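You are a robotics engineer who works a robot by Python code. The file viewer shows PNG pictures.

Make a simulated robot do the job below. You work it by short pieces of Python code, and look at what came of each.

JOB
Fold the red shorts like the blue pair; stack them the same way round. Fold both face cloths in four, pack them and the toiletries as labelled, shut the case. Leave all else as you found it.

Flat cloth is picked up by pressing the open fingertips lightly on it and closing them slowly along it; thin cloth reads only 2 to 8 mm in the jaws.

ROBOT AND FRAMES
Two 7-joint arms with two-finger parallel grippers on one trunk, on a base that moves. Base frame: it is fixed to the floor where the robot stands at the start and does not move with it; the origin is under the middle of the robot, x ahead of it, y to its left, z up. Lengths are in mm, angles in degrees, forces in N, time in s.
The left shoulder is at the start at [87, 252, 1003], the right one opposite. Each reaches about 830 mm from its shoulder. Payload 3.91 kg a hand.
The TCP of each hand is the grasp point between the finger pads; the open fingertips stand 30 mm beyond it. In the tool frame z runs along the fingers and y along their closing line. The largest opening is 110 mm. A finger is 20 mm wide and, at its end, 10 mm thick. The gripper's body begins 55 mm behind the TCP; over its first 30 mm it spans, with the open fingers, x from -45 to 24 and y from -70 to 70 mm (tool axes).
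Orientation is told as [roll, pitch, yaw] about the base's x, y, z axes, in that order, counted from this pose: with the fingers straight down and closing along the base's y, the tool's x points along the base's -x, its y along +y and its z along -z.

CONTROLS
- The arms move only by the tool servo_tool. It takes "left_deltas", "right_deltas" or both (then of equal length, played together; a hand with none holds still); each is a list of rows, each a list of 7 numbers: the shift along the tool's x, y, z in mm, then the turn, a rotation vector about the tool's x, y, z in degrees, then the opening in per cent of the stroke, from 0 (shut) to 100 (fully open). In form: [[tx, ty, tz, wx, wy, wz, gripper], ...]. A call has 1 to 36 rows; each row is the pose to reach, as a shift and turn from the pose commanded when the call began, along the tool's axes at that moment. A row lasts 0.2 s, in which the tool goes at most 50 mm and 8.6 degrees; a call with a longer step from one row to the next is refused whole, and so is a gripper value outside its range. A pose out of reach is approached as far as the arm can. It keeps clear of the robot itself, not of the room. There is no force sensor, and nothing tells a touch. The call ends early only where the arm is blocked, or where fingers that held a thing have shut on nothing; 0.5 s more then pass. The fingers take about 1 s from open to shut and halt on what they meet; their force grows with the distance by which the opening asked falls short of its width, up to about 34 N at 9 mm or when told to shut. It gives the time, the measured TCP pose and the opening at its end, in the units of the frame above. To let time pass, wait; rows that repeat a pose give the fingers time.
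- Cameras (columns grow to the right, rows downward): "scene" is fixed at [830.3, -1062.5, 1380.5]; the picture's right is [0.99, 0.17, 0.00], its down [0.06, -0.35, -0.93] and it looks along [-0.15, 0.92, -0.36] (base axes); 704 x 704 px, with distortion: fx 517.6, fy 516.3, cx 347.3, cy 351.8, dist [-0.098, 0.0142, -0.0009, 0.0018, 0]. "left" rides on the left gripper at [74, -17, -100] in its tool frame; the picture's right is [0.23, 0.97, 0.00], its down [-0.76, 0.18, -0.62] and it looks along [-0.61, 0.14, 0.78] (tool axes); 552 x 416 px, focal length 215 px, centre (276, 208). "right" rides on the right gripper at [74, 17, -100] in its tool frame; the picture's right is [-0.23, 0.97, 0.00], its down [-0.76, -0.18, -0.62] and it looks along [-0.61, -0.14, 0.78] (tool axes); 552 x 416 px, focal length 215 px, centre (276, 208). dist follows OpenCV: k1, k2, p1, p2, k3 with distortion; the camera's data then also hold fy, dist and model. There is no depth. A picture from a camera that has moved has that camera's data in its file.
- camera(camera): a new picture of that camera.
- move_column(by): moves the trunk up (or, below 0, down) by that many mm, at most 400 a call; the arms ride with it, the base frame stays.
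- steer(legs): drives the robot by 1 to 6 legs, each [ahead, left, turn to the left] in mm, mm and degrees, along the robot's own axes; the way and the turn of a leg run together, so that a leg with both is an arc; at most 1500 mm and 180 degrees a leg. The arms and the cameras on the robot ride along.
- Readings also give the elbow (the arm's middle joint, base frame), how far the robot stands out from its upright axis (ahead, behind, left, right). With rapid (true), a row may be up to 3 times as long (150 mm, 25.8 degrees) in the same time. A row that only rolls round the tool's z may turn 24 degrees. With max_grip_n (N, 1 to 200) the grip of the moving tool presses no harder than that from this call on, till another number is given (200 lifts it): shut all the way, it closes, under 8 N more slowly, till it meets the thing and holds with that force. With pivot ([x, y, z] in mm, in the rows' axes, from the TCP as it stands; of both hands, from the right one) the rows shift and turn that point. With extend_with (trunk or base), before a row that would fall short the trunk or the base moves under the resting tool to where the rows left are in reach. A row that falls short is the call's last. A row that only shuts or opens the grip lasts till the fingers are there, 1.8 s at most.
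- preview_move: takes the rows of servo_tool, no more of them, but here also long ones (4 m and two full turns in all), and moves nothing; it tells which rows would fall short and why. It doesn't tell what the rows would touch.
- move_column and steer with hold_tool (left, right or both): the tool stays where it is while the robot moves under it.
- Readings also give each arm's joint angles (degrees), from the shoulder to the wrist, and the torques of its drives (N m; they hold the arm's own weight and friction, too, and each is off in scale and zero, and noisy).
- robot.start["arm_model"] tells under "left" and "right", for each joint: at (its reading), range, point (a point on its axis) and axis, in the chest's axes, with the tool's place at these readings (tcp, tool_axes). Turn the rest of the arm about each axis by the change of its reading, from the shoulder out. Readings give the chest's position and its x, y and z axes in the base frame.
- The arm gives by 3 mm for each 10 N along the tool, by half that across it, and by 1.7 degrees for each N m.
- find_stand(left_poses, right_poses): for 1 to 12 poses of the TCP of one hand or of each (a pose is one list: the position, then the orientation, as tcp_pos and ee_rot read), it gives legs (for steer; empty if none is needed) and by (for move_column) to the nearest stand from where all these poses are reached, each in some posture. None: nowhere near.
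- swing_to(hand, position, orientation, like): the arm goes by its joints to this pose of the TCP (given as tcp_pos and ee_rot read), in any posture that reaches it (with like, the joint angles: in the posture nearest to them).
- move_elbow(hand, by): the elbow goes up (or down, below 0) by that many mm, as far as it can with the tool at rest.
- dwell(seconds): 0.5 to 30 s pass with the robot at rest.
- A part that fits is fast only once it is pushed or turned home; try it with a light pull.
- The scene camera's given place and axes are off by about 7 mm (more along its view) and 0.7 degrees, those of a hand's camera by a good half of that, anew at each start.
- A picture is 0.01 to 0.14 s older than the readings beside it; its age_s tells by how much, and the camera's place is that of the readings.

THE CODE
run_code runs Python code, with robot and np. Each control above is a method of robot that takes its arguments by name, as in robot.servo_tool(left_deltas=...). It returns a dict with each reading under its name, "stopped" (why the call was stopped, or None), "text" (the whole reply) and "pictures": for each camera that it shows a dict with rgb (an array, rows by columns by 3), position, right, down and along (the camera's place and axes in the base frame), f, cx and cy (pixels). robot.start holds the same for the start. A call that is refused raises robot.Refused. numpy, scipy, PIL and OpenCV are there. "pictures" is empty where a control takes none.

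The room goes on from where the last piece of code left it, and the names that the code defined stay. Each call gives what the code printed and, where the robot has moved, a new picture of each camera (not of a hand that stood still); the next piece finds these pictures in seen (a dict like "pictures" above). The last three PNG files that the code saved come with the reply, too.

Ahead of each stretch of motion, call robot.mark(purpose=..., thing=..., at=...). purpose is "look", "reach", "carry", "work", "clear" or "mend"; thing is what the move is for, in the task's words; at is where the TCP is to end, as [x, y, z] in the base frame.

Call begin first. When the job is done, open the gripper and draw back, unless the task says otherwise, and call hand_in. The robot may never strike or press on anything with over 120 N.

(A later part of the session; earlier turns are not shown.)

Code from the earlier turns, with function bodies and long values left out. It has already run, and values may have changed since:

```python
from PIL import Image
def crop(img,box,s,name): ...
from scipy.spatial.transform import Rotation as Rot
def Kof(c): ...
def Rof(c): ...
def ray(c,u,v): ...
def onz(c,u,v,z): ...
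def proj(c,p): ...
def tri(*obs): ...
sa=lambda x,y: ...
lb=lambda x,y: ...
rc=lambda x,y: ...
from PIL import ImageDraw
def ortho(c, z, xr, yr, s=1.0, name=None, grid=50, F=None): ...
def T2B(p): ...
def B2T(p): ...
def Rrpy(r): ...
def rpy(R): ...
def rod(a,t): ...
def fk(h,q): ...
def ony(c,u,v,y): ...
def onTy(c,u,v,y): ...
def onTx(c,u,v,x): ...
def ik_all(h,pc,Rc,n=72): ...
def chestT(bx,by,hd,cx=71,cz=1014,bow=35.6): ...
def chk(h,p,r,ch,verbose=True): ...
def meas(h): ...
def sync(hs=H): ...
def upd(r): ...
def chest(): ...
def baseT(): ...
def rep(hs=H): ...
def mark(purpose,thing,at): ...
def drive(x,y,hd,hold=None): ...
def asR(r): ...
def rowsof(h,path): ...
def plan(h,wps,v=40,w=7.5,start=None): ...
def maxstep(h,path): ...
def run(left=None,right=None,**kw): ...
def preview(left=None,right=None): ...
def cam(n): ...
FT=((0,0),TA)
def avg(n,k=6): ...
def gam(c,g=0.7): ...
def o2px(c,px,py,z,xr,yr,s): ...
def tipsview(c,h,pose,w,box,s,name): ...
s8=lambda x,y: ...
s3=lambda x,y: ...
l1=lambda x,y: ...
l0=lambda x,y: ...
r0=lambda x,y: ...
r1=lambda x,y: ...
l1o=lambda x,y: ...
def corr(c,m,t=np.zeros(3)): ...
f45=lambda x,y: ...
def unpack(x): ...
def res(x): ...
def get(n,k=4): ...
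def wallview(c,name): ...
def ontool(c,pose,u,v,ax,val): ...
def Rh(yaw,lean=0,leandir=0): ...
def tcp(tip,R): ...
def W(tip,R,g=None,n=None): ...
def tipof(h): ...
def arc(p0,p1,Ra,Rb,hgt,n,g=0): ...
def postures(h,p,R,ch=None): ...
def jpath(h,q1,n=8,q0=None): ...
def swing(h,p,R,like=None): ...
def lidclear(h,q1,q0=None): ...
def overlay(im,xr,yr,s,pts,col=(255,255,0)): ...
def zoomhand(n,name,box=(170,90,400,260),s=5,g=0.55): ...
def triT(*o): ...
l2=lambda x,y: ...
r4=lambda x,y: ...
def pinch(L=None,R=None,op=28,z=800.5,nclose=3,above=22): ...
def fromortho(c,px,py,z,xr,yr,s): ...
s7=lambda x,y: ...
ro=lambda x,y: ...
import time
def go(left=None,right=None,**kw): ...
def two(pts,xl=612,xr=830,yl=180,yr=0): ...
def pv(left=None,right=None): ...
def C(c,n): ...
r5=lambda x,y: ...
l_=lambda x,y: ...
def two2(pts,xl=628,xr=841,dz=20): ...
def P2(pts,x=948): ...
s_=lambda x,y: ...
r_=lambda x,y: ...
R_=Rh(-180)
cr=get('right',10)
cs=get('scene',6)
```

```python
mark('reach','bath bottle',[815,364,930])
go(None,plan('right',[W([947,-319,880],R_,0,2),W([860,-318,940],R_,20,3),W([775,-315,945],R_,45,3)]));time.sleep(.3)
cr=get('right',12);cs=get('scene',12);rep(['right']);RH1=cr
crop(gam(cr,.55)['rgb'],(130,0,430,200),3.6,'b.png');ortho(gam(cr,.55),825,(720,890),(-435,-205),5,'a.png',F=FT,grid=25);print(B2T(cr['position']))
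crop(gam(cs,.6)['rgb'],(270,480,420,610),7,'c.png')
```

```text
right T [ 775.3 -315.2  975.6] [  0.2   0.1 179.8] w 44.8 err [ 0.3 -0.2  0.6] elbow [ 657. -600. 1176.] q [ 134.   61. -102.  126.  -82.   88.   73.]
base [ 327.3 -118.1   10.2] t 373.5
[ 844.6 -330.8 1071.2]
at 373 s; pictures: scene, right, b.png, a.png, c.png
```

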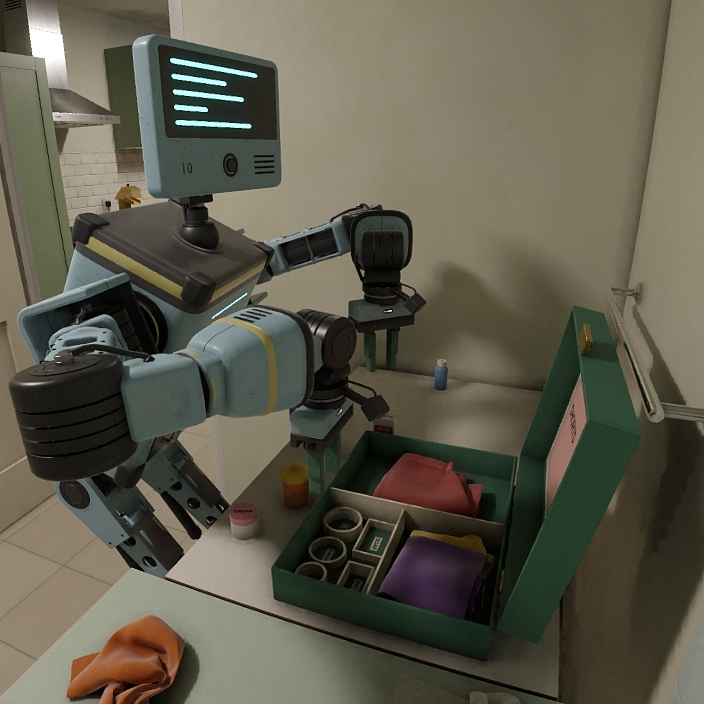

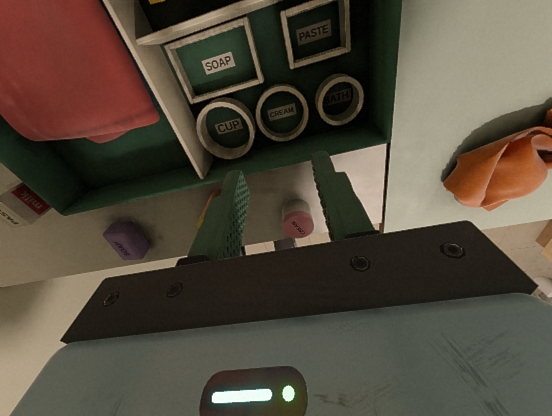

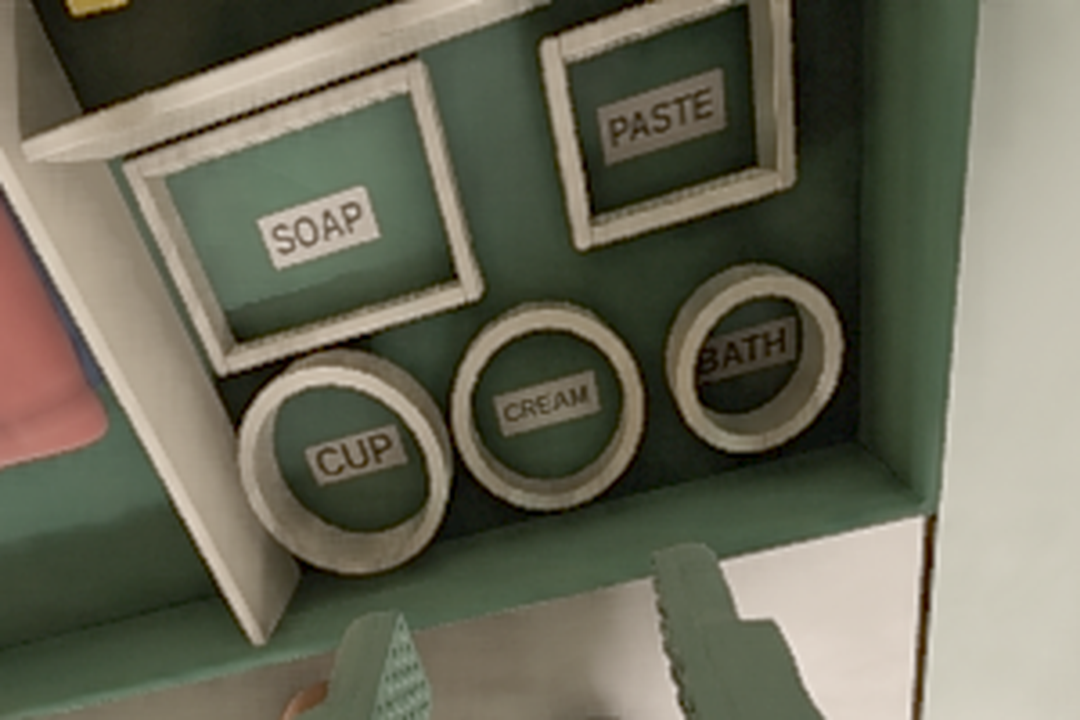

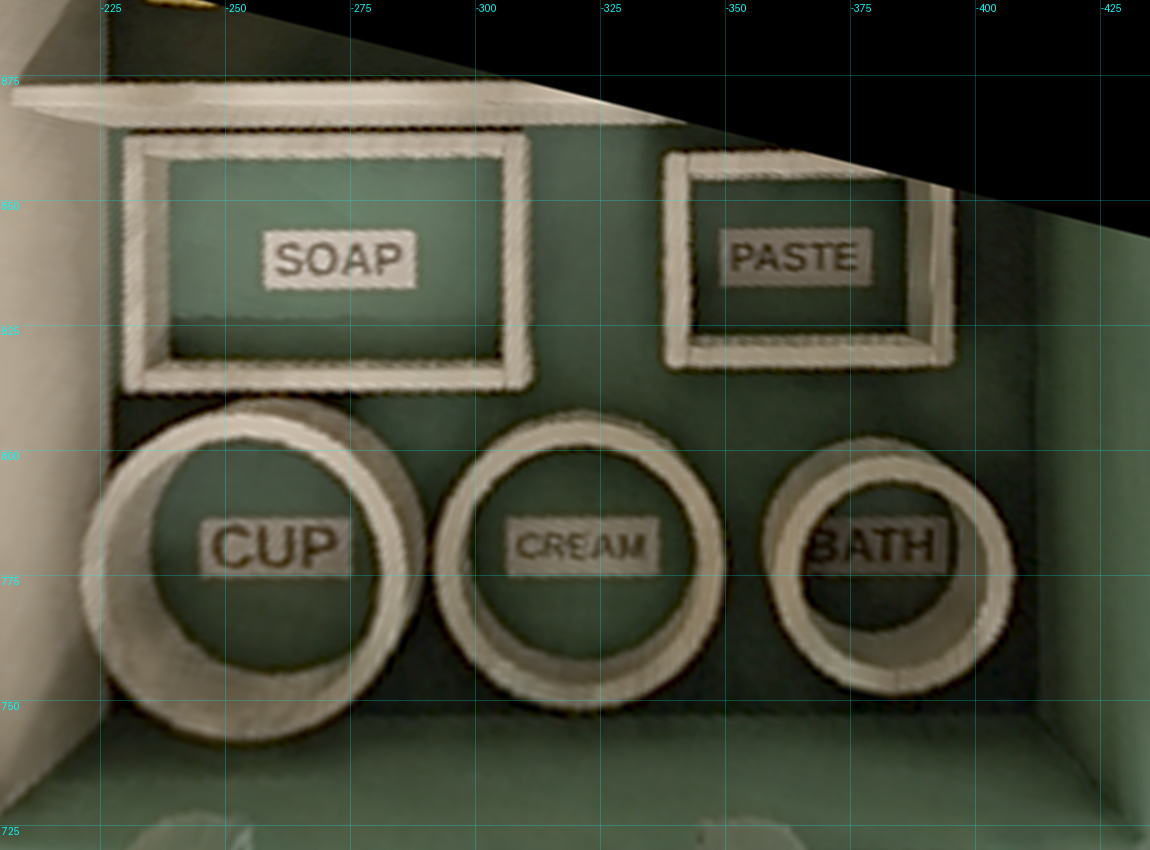

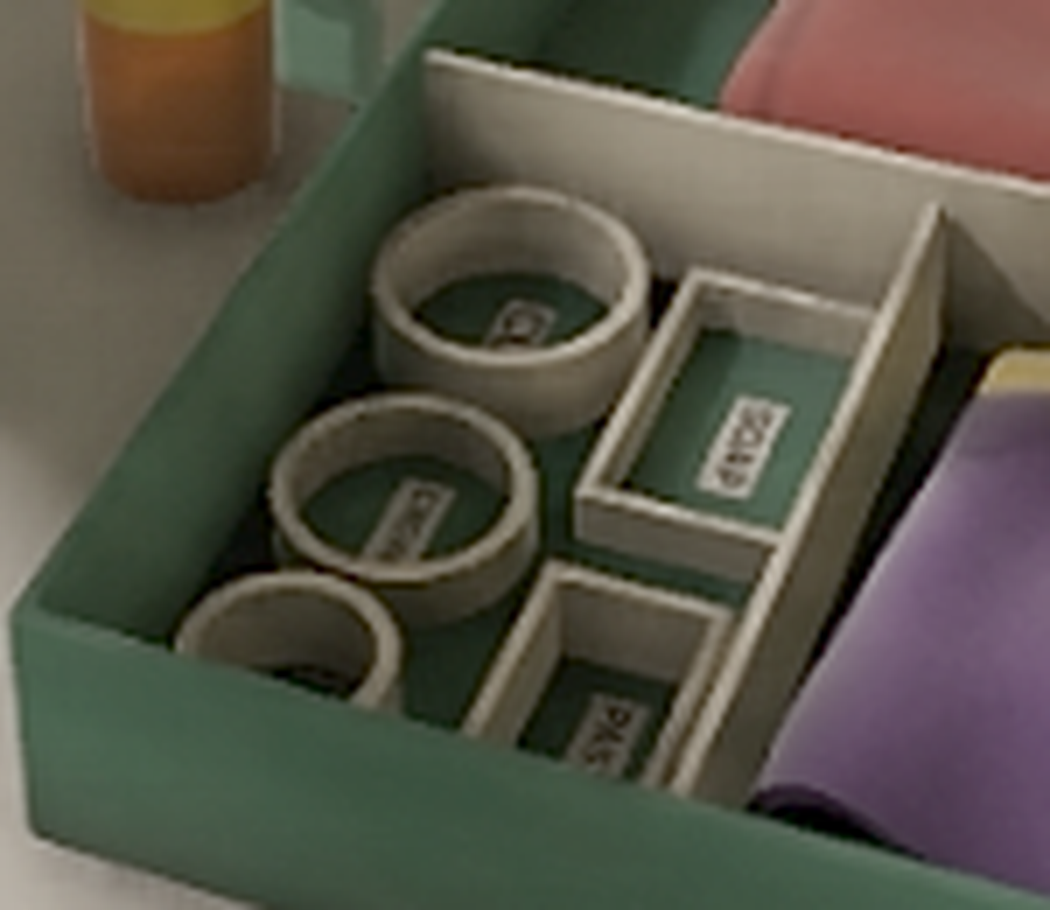

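```python
s_=lambda x,y:(cs,270+x/7-.5,480+y/7-.5);r_=lambda x,y:(RH1,130+x/3.6-.5,y/3.6-.5)
def t3(*o):
    p,e=tri(*o);return B2T(p).round(1),e
for n,a,b in[('soap-+',(690,268),(222,375)),('soap--',(578,485),(484,297)),('paste-+',(545,562),(578,250)),('cup',(510,275),(340,470)),('cream',(403,488),(548,408)),('bath',(288,648),(758,363)),('divT',(935,203),(24,148)),('divF',(430,55),(258,643))]:
    print(n,t3(s_(*a),r_(*b)))
for z in(820,822,825):
    print(z,[B2T(onz(*r_(*p),z))[:2].round(1) for p in[(222,375),(484,297),(122,160),(422,58)]])
crop(gam(cs,.7)['rgb'],(215,410,405,550),5.5,'c.png')
crop(gam(RH1,.6)['rgb'],(0,150,340,290),3.3,'b.png')
cl=get('left',10);LH1=cl;crop(gam(cl,.6)['rgb'],(200,60,552,220),3.2,'a.png')
```

```text
soap-+ (array([ 810.1, -227.2,  815.8]), [0.6, 0.6])
soap-- (array([ 811.4, -310.5,  820.1]), [0.3, 0.3])
paste-+ (array([ 815.3, -338.8,  824. ]), [1.4, 1.4])
cup (array([ 775.4, -253.3,  823.5]), [1.8, 1.8])
cream (array([ 775.8, -321.4,  816.7]), [1.7, 1.7])
bath (array([ 775.8, -383.5,  827. ]), [1.5, 1.5])
divT (array([ 868.1, -219. ,  845. ]), [1.6, 1.6])
divF (array([ 737.8, -213. ,  850.1]), [0.3, 0.3])
820 [array([ 811.2, -228.7]), array([ 811.7, -310.4]), array([ 864. , -228.4]), array([ 863.9, -309.9])]
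822 [array([ 811.5, -229.5]), array([ 812. , -310.6]), array([ 863.9, -229.2]), array([ 863.7, -310. ])]
825 [array([ 811.9, -230.7]), array([ 812.3, -310.8]), array([ 863.7, -230.4]), array([ 863.5, -310.3])]
at 373 s; pictures: c.png, b.png, a.png
```

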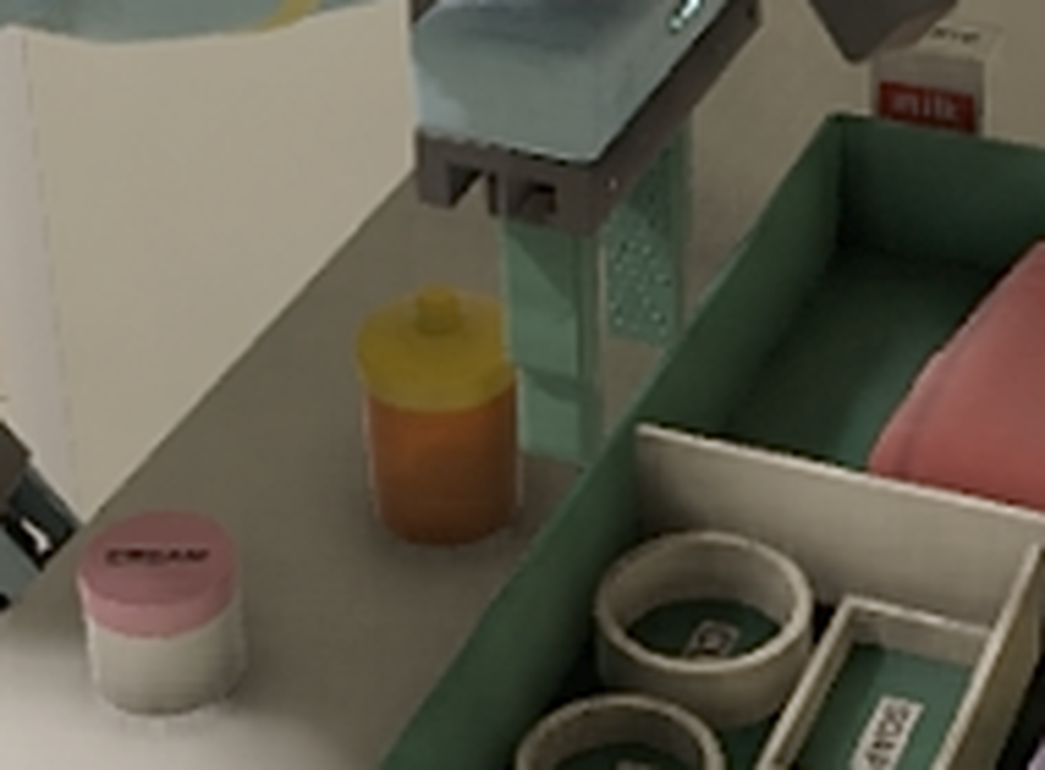

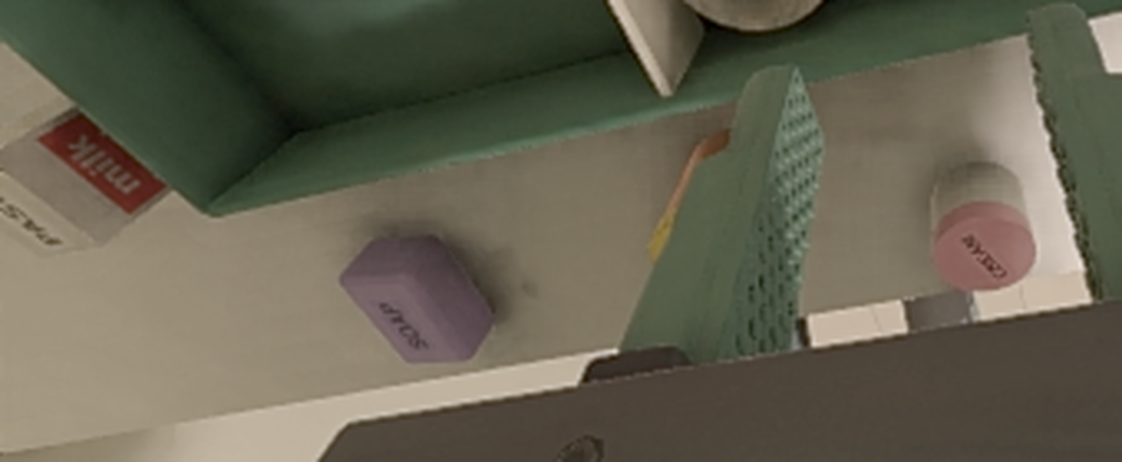

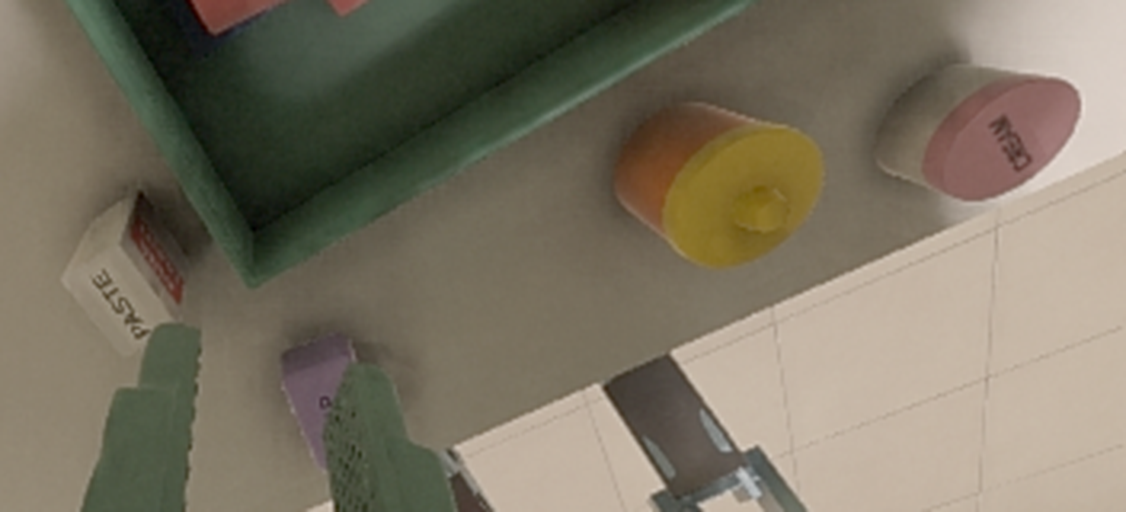

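```python
HOLD=dict(soap=(837.7,-269.7,820),paste=(838.2,-366.7,827),cup=(775.5,-254.5,828),cream=(776.3,-321,821),bath=(775.6,-383.3,830))
c0,CR0_=chest();b0=baseT()
def chest_at(x,y,hd):
    Rz=Rot.from_euler('z',hd-b0[2],degrees=True).as_matrix();return np.array([x,y,0])+Rz@(c0-[b0[0],b0[1],0]),Rz@CR0_
ch=chest_at(205,-100,10)
for n,p,yw in[('cream',(620,-309,825),-180),('cup',(665,-205,850),-135),('soap',(637,-12,812),-98),('paste',(761,30,852),-90),('bathH',(776,-383,863),-180),('pasteH',(838,-367,858),-180),('soapH',(838,-270,822),-180),('cream up',(620,-309,930),-180)]:
    R_=Rh(yw);print(n,chk('right',tcp(p,R_),R_,ch))
drive(329,-118,50);rep()
RB=Rh(-140)
go(None,plan('right',[W([812,290,950],RB,45,6),W([815,362,915],RB,45,3)]));rep(['right'])
cr=get('right',8);cs=get('scene',6);crop(gam(cr,.6)['rgb'],(170,40,400,240),4.5,'b.png')
```

```text
cream {'n': 24, 'best': array([-27., 133.,  28., 131., -93.,  50.,  81.]), 'mg': np.float64(13.0), 'E': array([ 554., -535., 1245.]), 'Ey': (np.float64(-598.0), np.float64(-502.0))}
cup {'n': 22, 'best': array([ 125.,   43., -109.,  117.,  -92.,   75.,   39.]), 'mg': np.float64(27.0), 'E': array([ 604., -496., 1152.]), 'Ey': (np.float64(-505.0), np.float64(-432.0))}
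soap {'n': 19, 'best': array([ 112.,   11., -100.,   96.,  -97.,   80.,   14.]), 'mg': np.float64(34.0), 'E': array([ 641., -315., 1090.]), 'Ey': (np.float64(-320.0), np.float64(-204.0))}
paste {'n': 29, 'best': array([113.,  -1., -94.,  60., -92.,  85., -20.]), 'mg': np.float64(22.0), 'E': array([ 630., -248., 1102.]), 'Ey': (np.float64(-248.0), np.float64(-174.0))}
bathH {'n': 34, 'best': array([ 118.,   61.,  -99.,   97.,   89.,  -82., -134.]), 'mg': np.float64(33.0), 'E': array([ 542., -579., 1127.]), 'Ey': (np.float64(-580.0), np.float64(-183.0))}
pasteH {'n': 42, 'best': array([ 123.,   49., -108.,   79.,  -84.,   77.,   38.]), 'mg': np.float64(38.0), 'E': array([ 584., -530., 1144.]), 'Ey': (np.float64(-534.0), np.float64(-188.0))}
soapH {'n': 34, 'best': array([ 114.,   39., -100.,   77.,   90.,  -77., -132.]), 'mg': np.float64(38.0), 'E': array([ 615., -473., 1108.]), 'Ey': (np.float64(-476.0), np.float64(-191.0))}
cream up {'n': 24, 'best': array([ -6., 134.,  26., 133., -71.,  56.,  69.]), 'mg': np.float64(11.0), 'E': array([ 501., -542., 1314.]), 'Ey': (np.float64(-600.0), np.float64(-509.0))}
left T [ 616.4  227.4 1039.8] [  0.1  -0.1 174.9] w 31.2 err [0. 0. 0.] elbow [ 340.  366. 1229.] q [135.  14. -94.  96. -73.  89.  27.]
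right T [797.7  19.6 975.4] [   0.2    0.  -140.2] w 44.8 err [0. 0. 0.] elbow [ 890. -274. 1176.] q [ 134.   61. -102.  126.  -82.   88.   73.]
base [ 330.5 -123.2   49.6] t 376.0
Traceback (most recent call last):
  File "code146", line 10, in <module>
    go(None,plan('right',[W([812,290,950],RB,45,6),W([815,362,915],RB,45,3)]));rep(['right'])
    ~~^^^^^^^^^^^^^^^^^^^^^^^^^^^^^^^^^^^^^^^^^^^^^^^^^^^^^^^^^^^^^^^^^^^^^^^^
  File "code84", line 7, in go
    if 'every row is in reach' not in t or any(m[0]>50 for m in ms.values()): raise RuntimeError(str(ms)+t)
                                                                              ^^^^^^^^^^^^^^^^^^^^^^^^^^^^^
RuntimeError: {'right': array([57.,  0.])}right hand would fall short: row 9 (row 9: the arm is stretched; short by 3.0 mm and 0.0 degrees; the last pose is in reach with the trunk moved by -50.0 mm; with extend_with the robot looks for a place from which the rows are in reach)
at 376 s; pictures: scene, right, left
```

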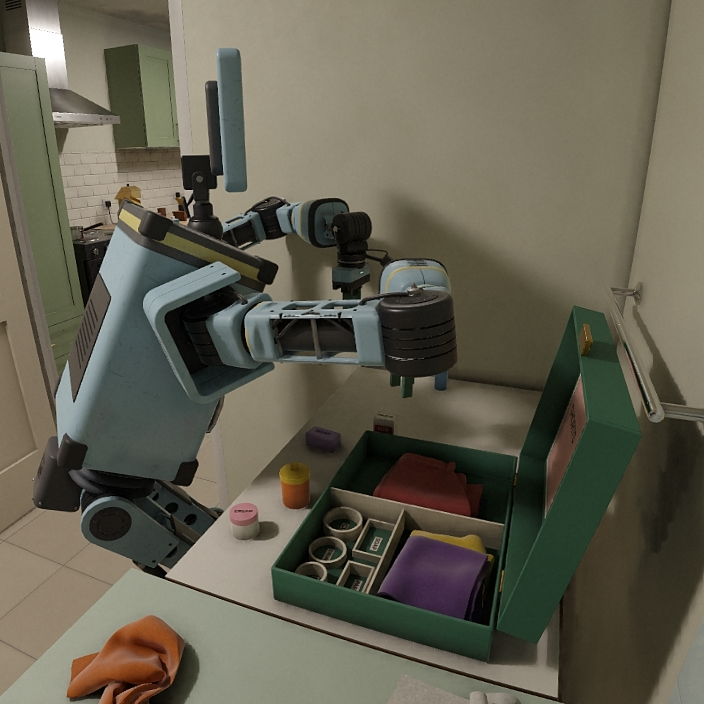

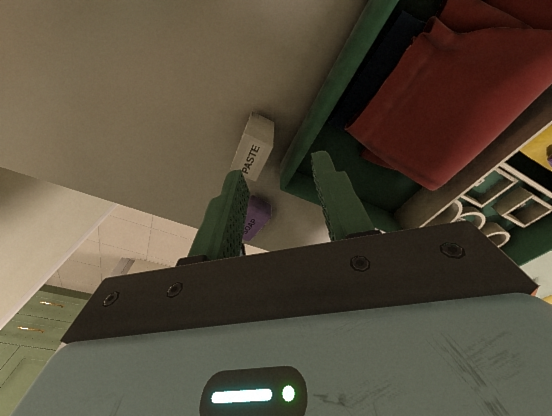

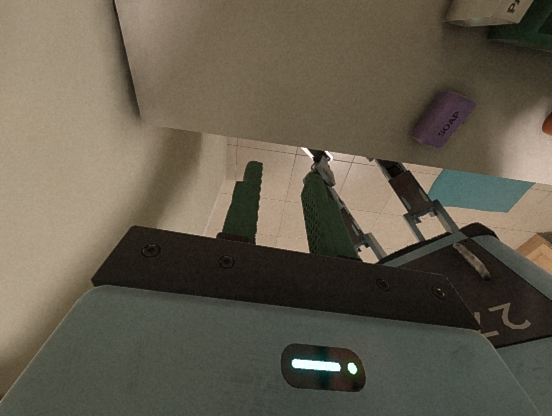

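```python
RB=Rh(-112,15,-112)
go(None,plan('right',[W([805,260,950],Rh(-120,10,-112),45,6),W([811,354,905],RB,42,3)]));rep(['right'])
cr=get('right',8);cs=get('scene',6);crop(gam(cr,.6)['rgb'],(170,40,400,240),4.5,'b.png');crop(gam(cs,.6)['rgb'],(415,335,475,400),12,'c.png')
ortho(gam(cr,.6),876,(780,850),(330,400),12,'a.png',F=FT,grid=10)
```

```text
right T [808.1 346.5 934.7] [   0.1   14.8 -111.9] w 41.6 err [ 0.  -0.3  0.7] elbow [ 807.   -5. 1144.] q [121.  12. -99.  62. -91.  72.  32.]
base [ 330.4 -123.3   49.6] t 378.3
at 378 s; pictures: scene, right, b.png, c.png, a.png
```

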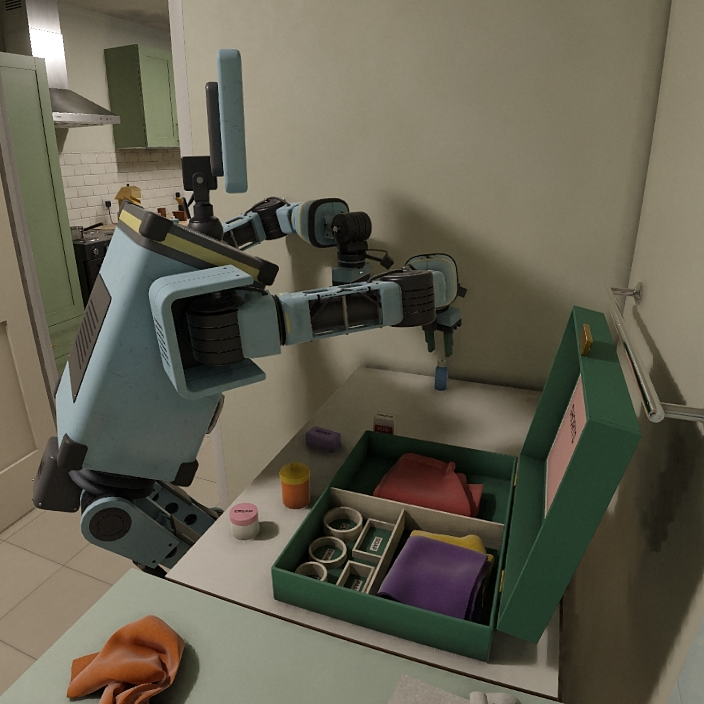

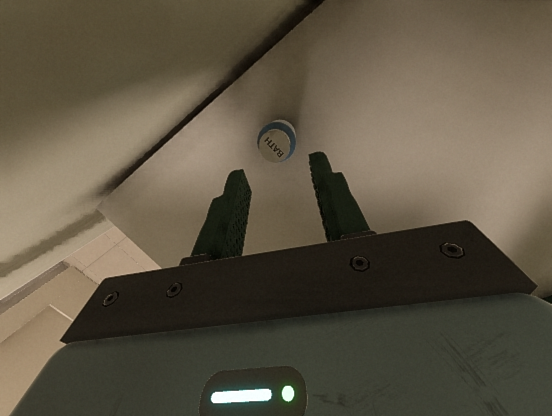

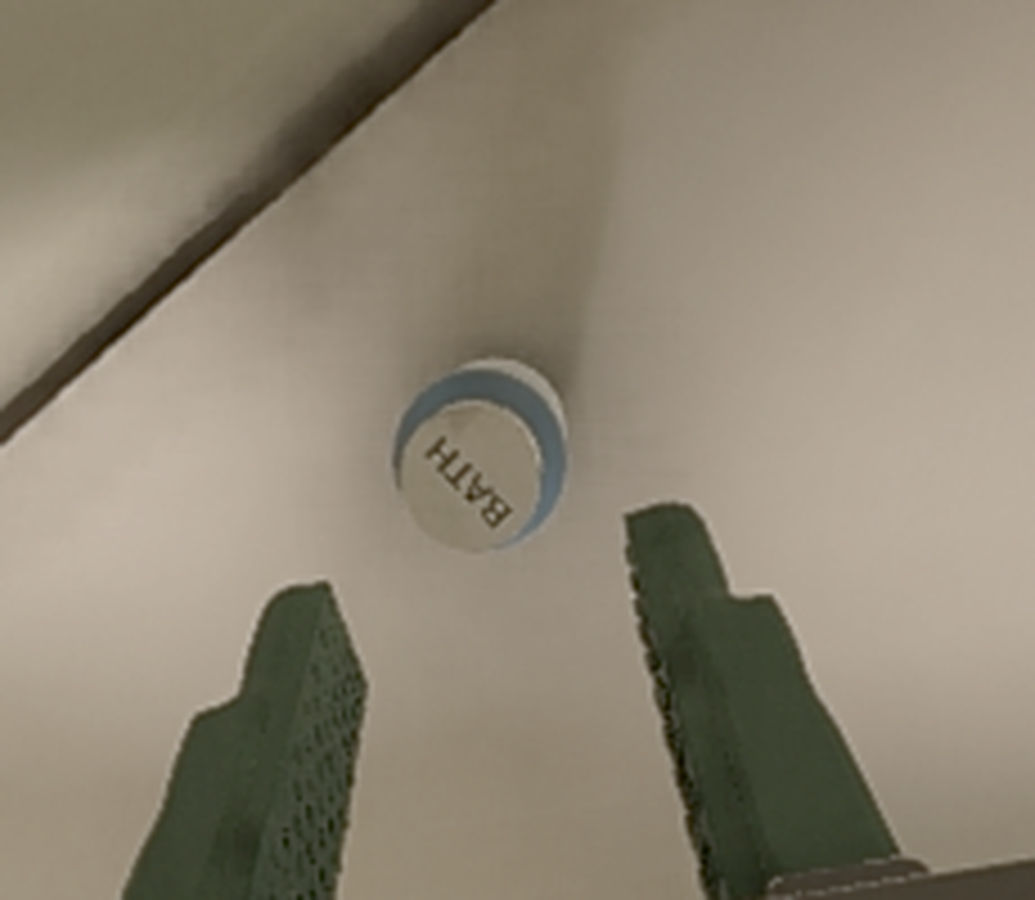

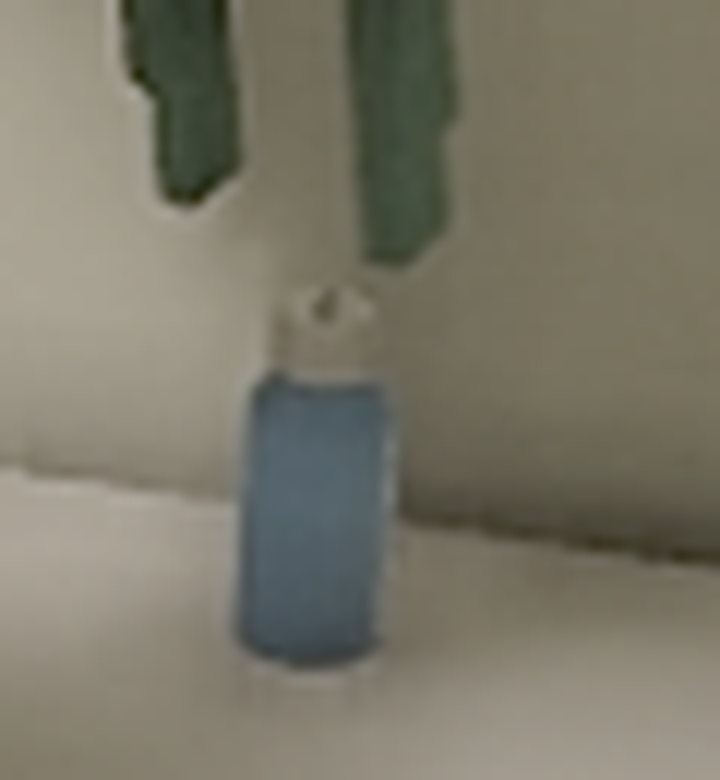

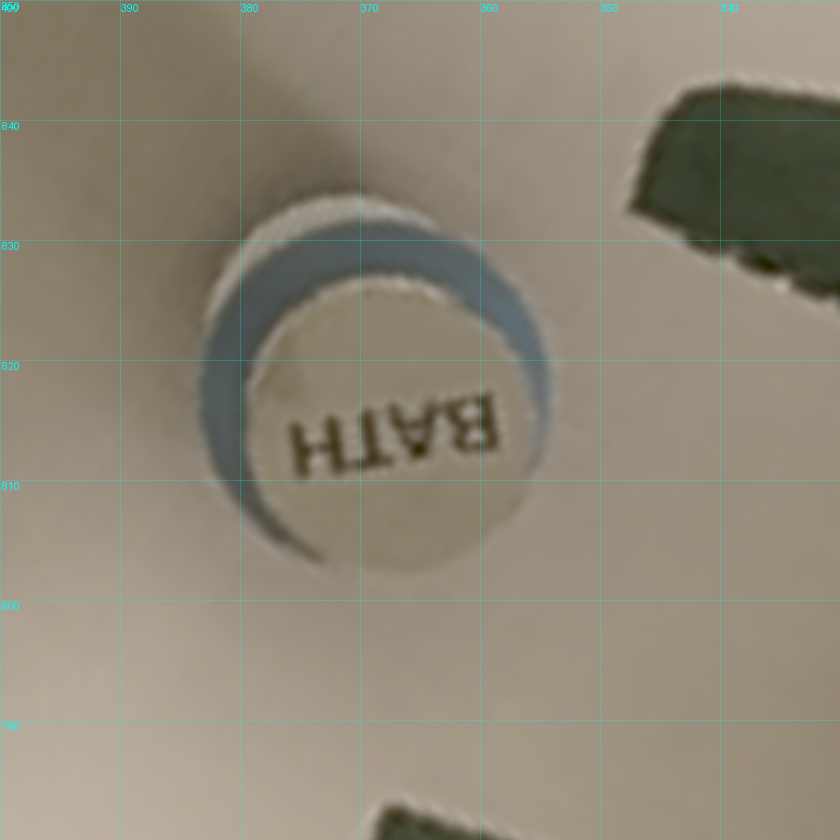

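```python
mark('reach','bath bottle',[815,369,862.5])
g=np.array([815,369,862.5])
go(None,plan('right',[W(g,RB,40,3)]))
run(None,plan('right',[W(g,RB,0,1)]),max_grip_n=12);rep(['right']);tg=tipof('right');print(tg)
cr=get('right',4);crop(gam(cr,.6)['rgb'],(170,60,400,260),4.5,'b.png')
```

```text
right T [812.1 361.9 892. ] [   0.1   14.8 -111.9] w 23.2 err [-0.   0.1  0.5] elbow [ 791.   11. 1117.] q [117.   8. -99.  54. -92.  69.  29.]
base [ 330.5 -123.2   49.6] t 381.4
[815. 369. 863.]
at 381 s; pictures: scene, right, b.png
```

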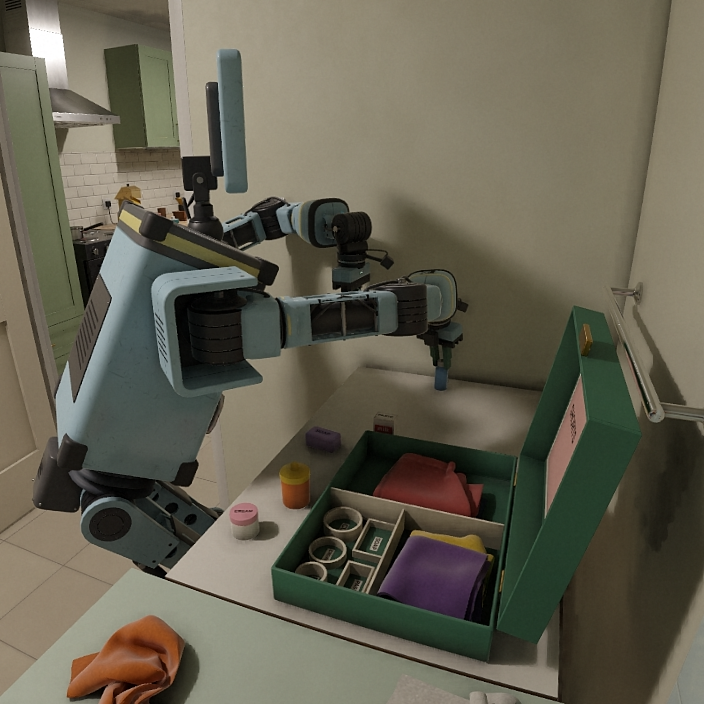

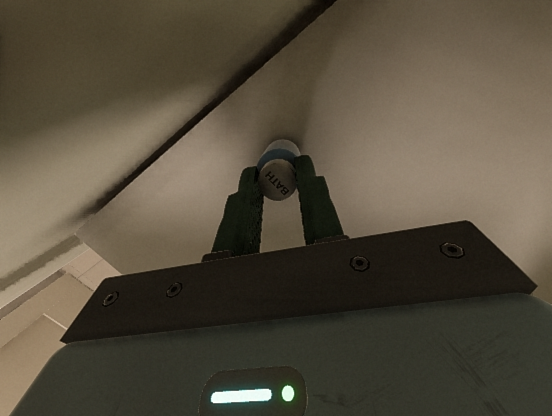

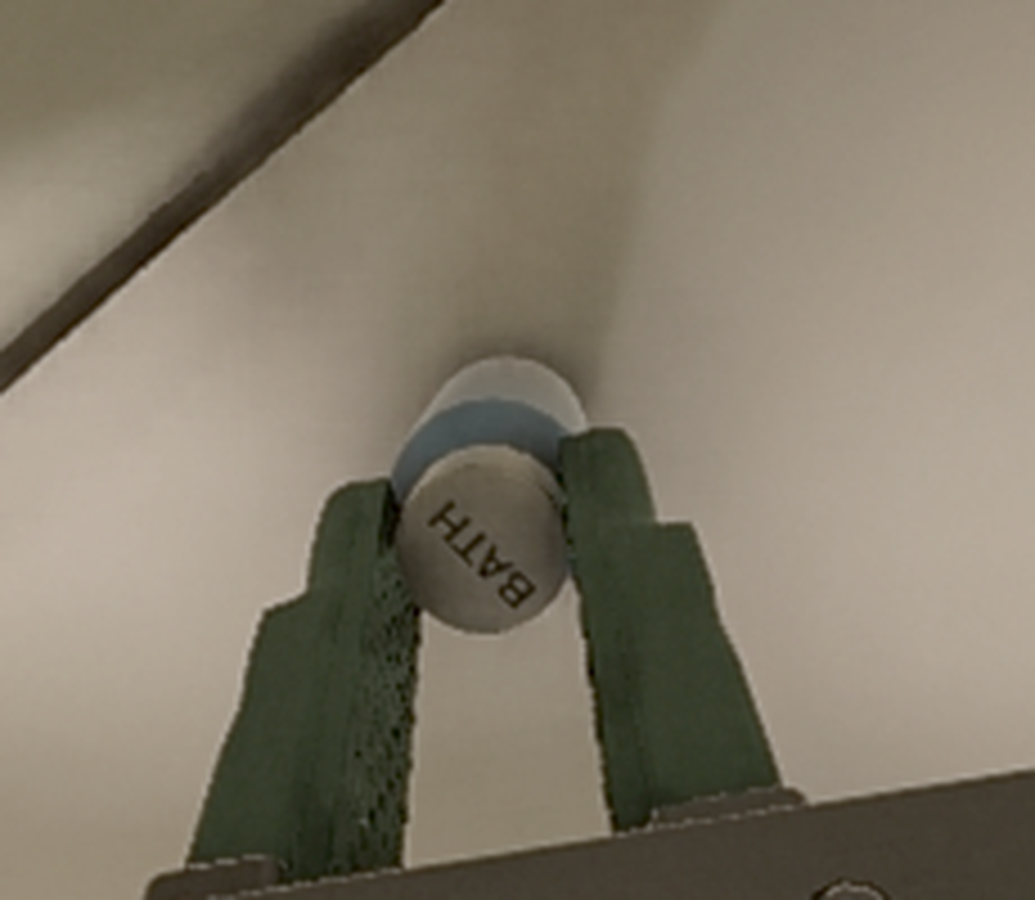

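```python
mark('carry','bath bottle',[776,-383,868])
def RL_(y): return Rh(y,15,y)
go(None,plan('right',[W([815,364,905],RB,0,2),W([850,260,985],RL_(-125),0,4),W([905,110,995],RL_(-140),0,5)]),max_grip_n=12)
drive(175,-90,10);rep()
pr=plan('right',[W([777,-383,960],RL_(-180),0,5),W([777.5,-383.3,915],RL_(-180),0,3)])
pl=plan('left',[W([740,215,1010],Rh(170),30,8)])
print(pv(pl,pr),chk('left',tcp([740,215,1010],Rh(170)),Rh(170),chest()))
```

```text
left T [ 615.3   -1.3 1040. ] [ -0.   -0.1 135.7] w 31.2 err [0. 0. 0.] elbow [ 489.  281. 1229.] q [135.  14. -94.  96. -73.  89.  27.]
right T [ 756.5 -274.3 1023.7] [   0.2   15.  -179. ] w 23.2 err [0. 0. 0.] elbow [ 535. -531. 1195.] q [ 136.   54. -101.  106.  -92.   84.   61.]
base [172.6 -88.4  10.8] t 386.4
every row is in reach {'n': 16, 'best': array([ 139.,   25., -112.,   69.,  -67.,   87.,   19.]), 'mg': np.float64(28.0), 'E': array([ 458.,  341., 1237.]), 'Ey': (np.float64(292.0), np.float64(351.0))}
at 386 s; pictures: scene, right, left
```

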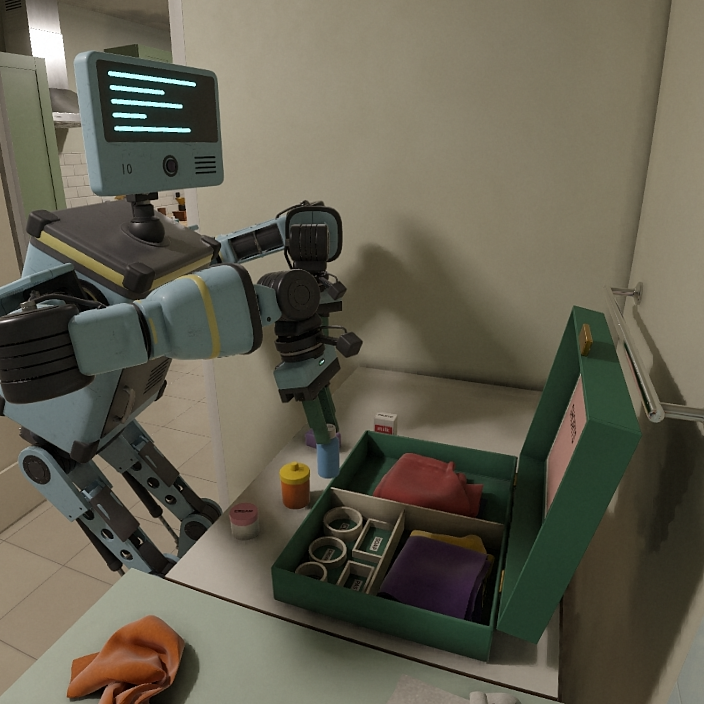

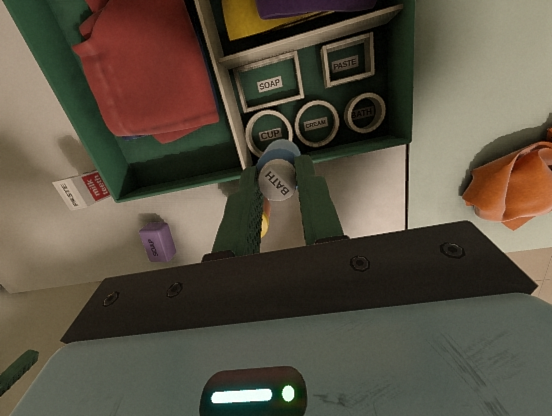

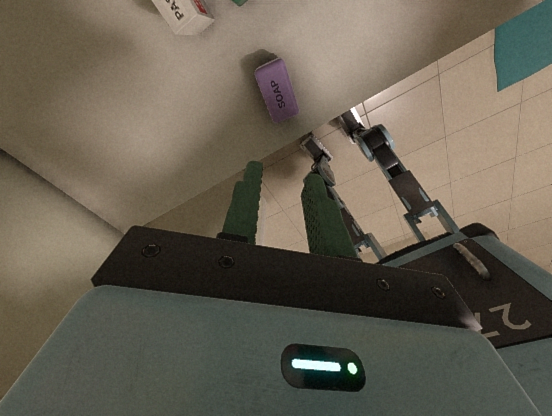

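```python
RH2=get('right',8);LH2=get('left',8)
ortho(gam(RH2,.55),825,(720,890),(-435,-205),5,'a.png',F=FT,grid=25)
pr=plan('right',[W([777,-383,950],RL_(-180),0,5),W([777.5,-383.3,902],RL_(-180),0,3)])
go(pl,pr,max_grip_n=12);rep()
cr=get('right',8);cs=get('scene',8)
crop(gam(cr,.55)['rgb'],(220,80,350,210),7.5,'b.png');crop(gam(cs,.6)['rgb'],(270,500,360,600),9,'c.png')
```

```text
left T [ 739.9  215.4 1039.7] [  0.2  -0.2 169.8] w 31.2 err [-0.1  0.4 -0.3] elbow [ 463.  349. 1205.] q [133.  27. -99.  69. -76.  93.  21.]
right T [ 769.2 -383.4  931.2] [   0.2   14.9 -179.9] w 23.2 err [-0.6 -0.1  0.2] elbow [ 489. -583. 1151.] q [ 129.   67. -107.  104.  -98.   73.   49.]
base [172.4 -88.3  10.8] t 388.5
at 388 s; pictures: scene, right, left, a.png, b.png, c.png
```

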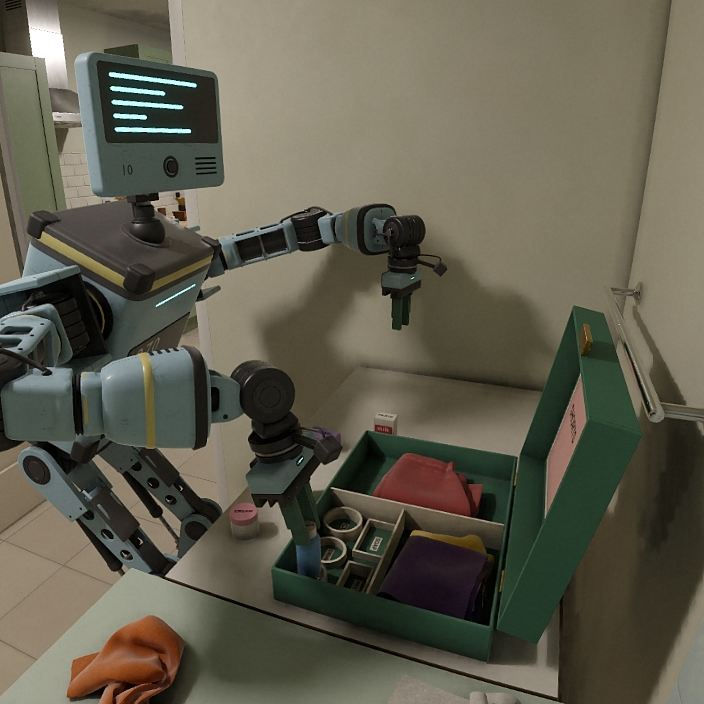

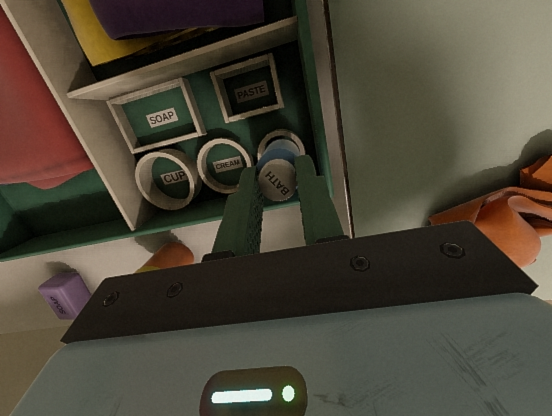

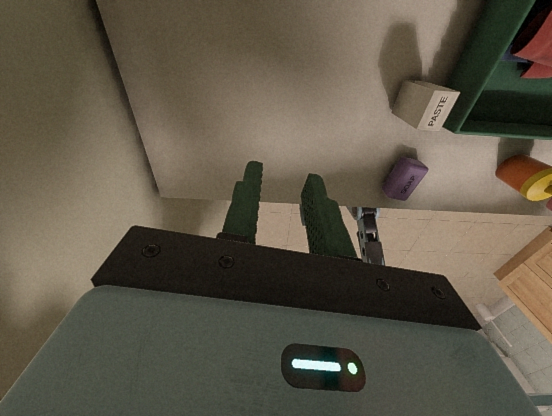

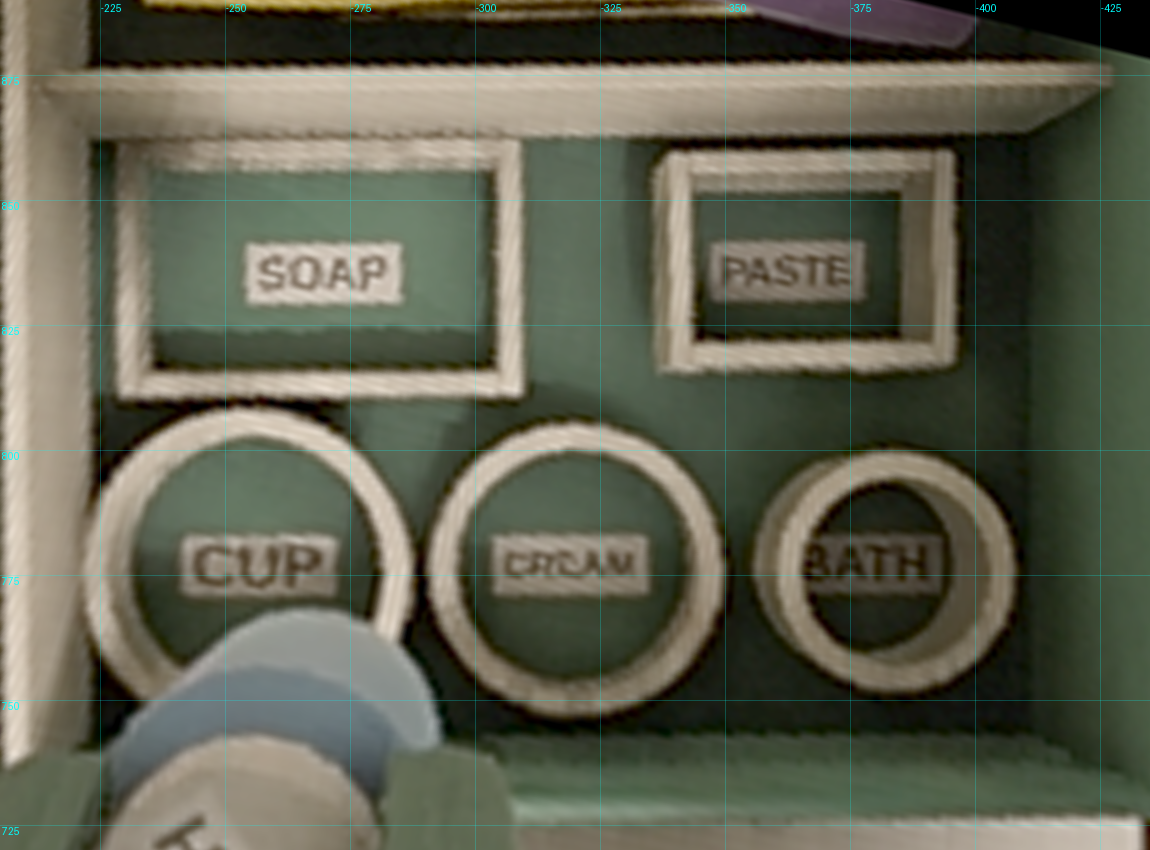

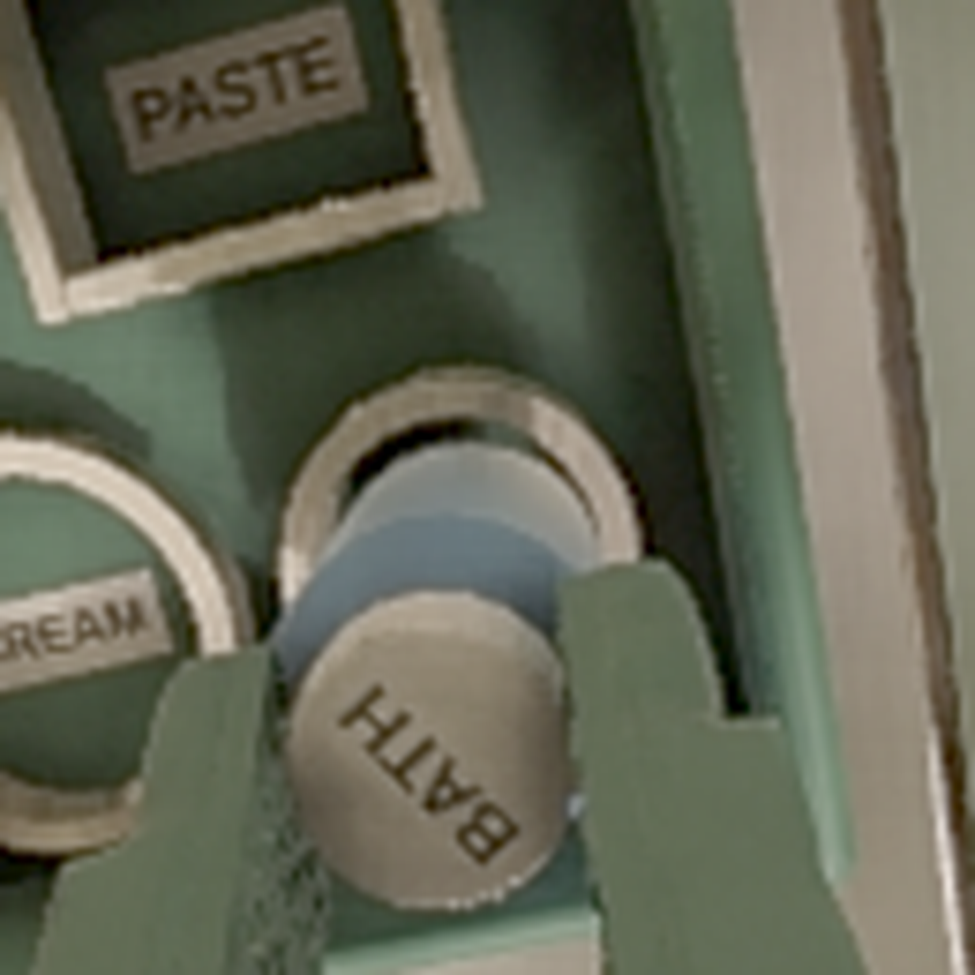

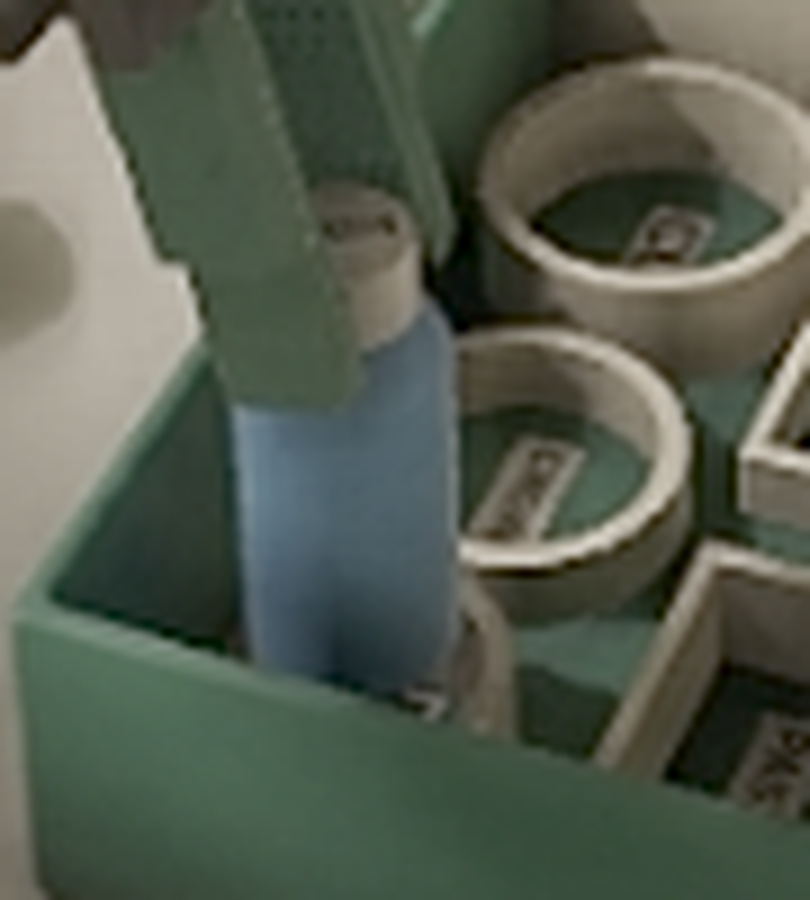

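```python
def overlay(c,shapes,box,s,name,g=.55):
    im=Image.fromarray(gam(c,g)['rgb']).crop(box);im=im.resize((int(im.width*s),int(im.height*s)),Image.LANCZOS);d=ImageDraw.Draw(im)
    for pts,col in shapes:
        uv=(proj(c,np.array([T2B(p) for p in pts]))+.5-box[:2])*s
        d.line([tuple(x) for x in uv]+[tuple(uv[0])],fill=col,width=1)
    im.save(name)
def circ(x,y,z,r): return [(x+r*np.cos(a),y+r*np.sin(a),z) for a in np.linspace(0,2*np.pi,48,endpoint=False)]
def rect(x,y,z,a,b,ang=0):
    c_,s_=np.cos(np.radians(ang)),np.sin(np.radians(ang));return [(x+c_*u-s_*v,y+s_*u+c_*v,z) for u,v in[(a/2,b/2),(a/2,-b/2),(-a/2,-b/2),(-a/2,b/2)]]
t=tipof('right')
sh=[(circ(775.6,-383.3,830,19),(0,255,0)),(circ(775.6,-383.3,830,24),(0,255,0)),(circ(t[0]-2,t[1],t[2]-63,16),(255,0,0)),(circ(t[0]-2,t[1],t[2]+13,12),(255,255,0))]
overlay(cr,sh,(240,115,325,210),10,'a.png');overlay(cs,sh,(285,510,340,590),12,'b.png')
```

```text
at 388 s; pictures: a.png, b.png
```

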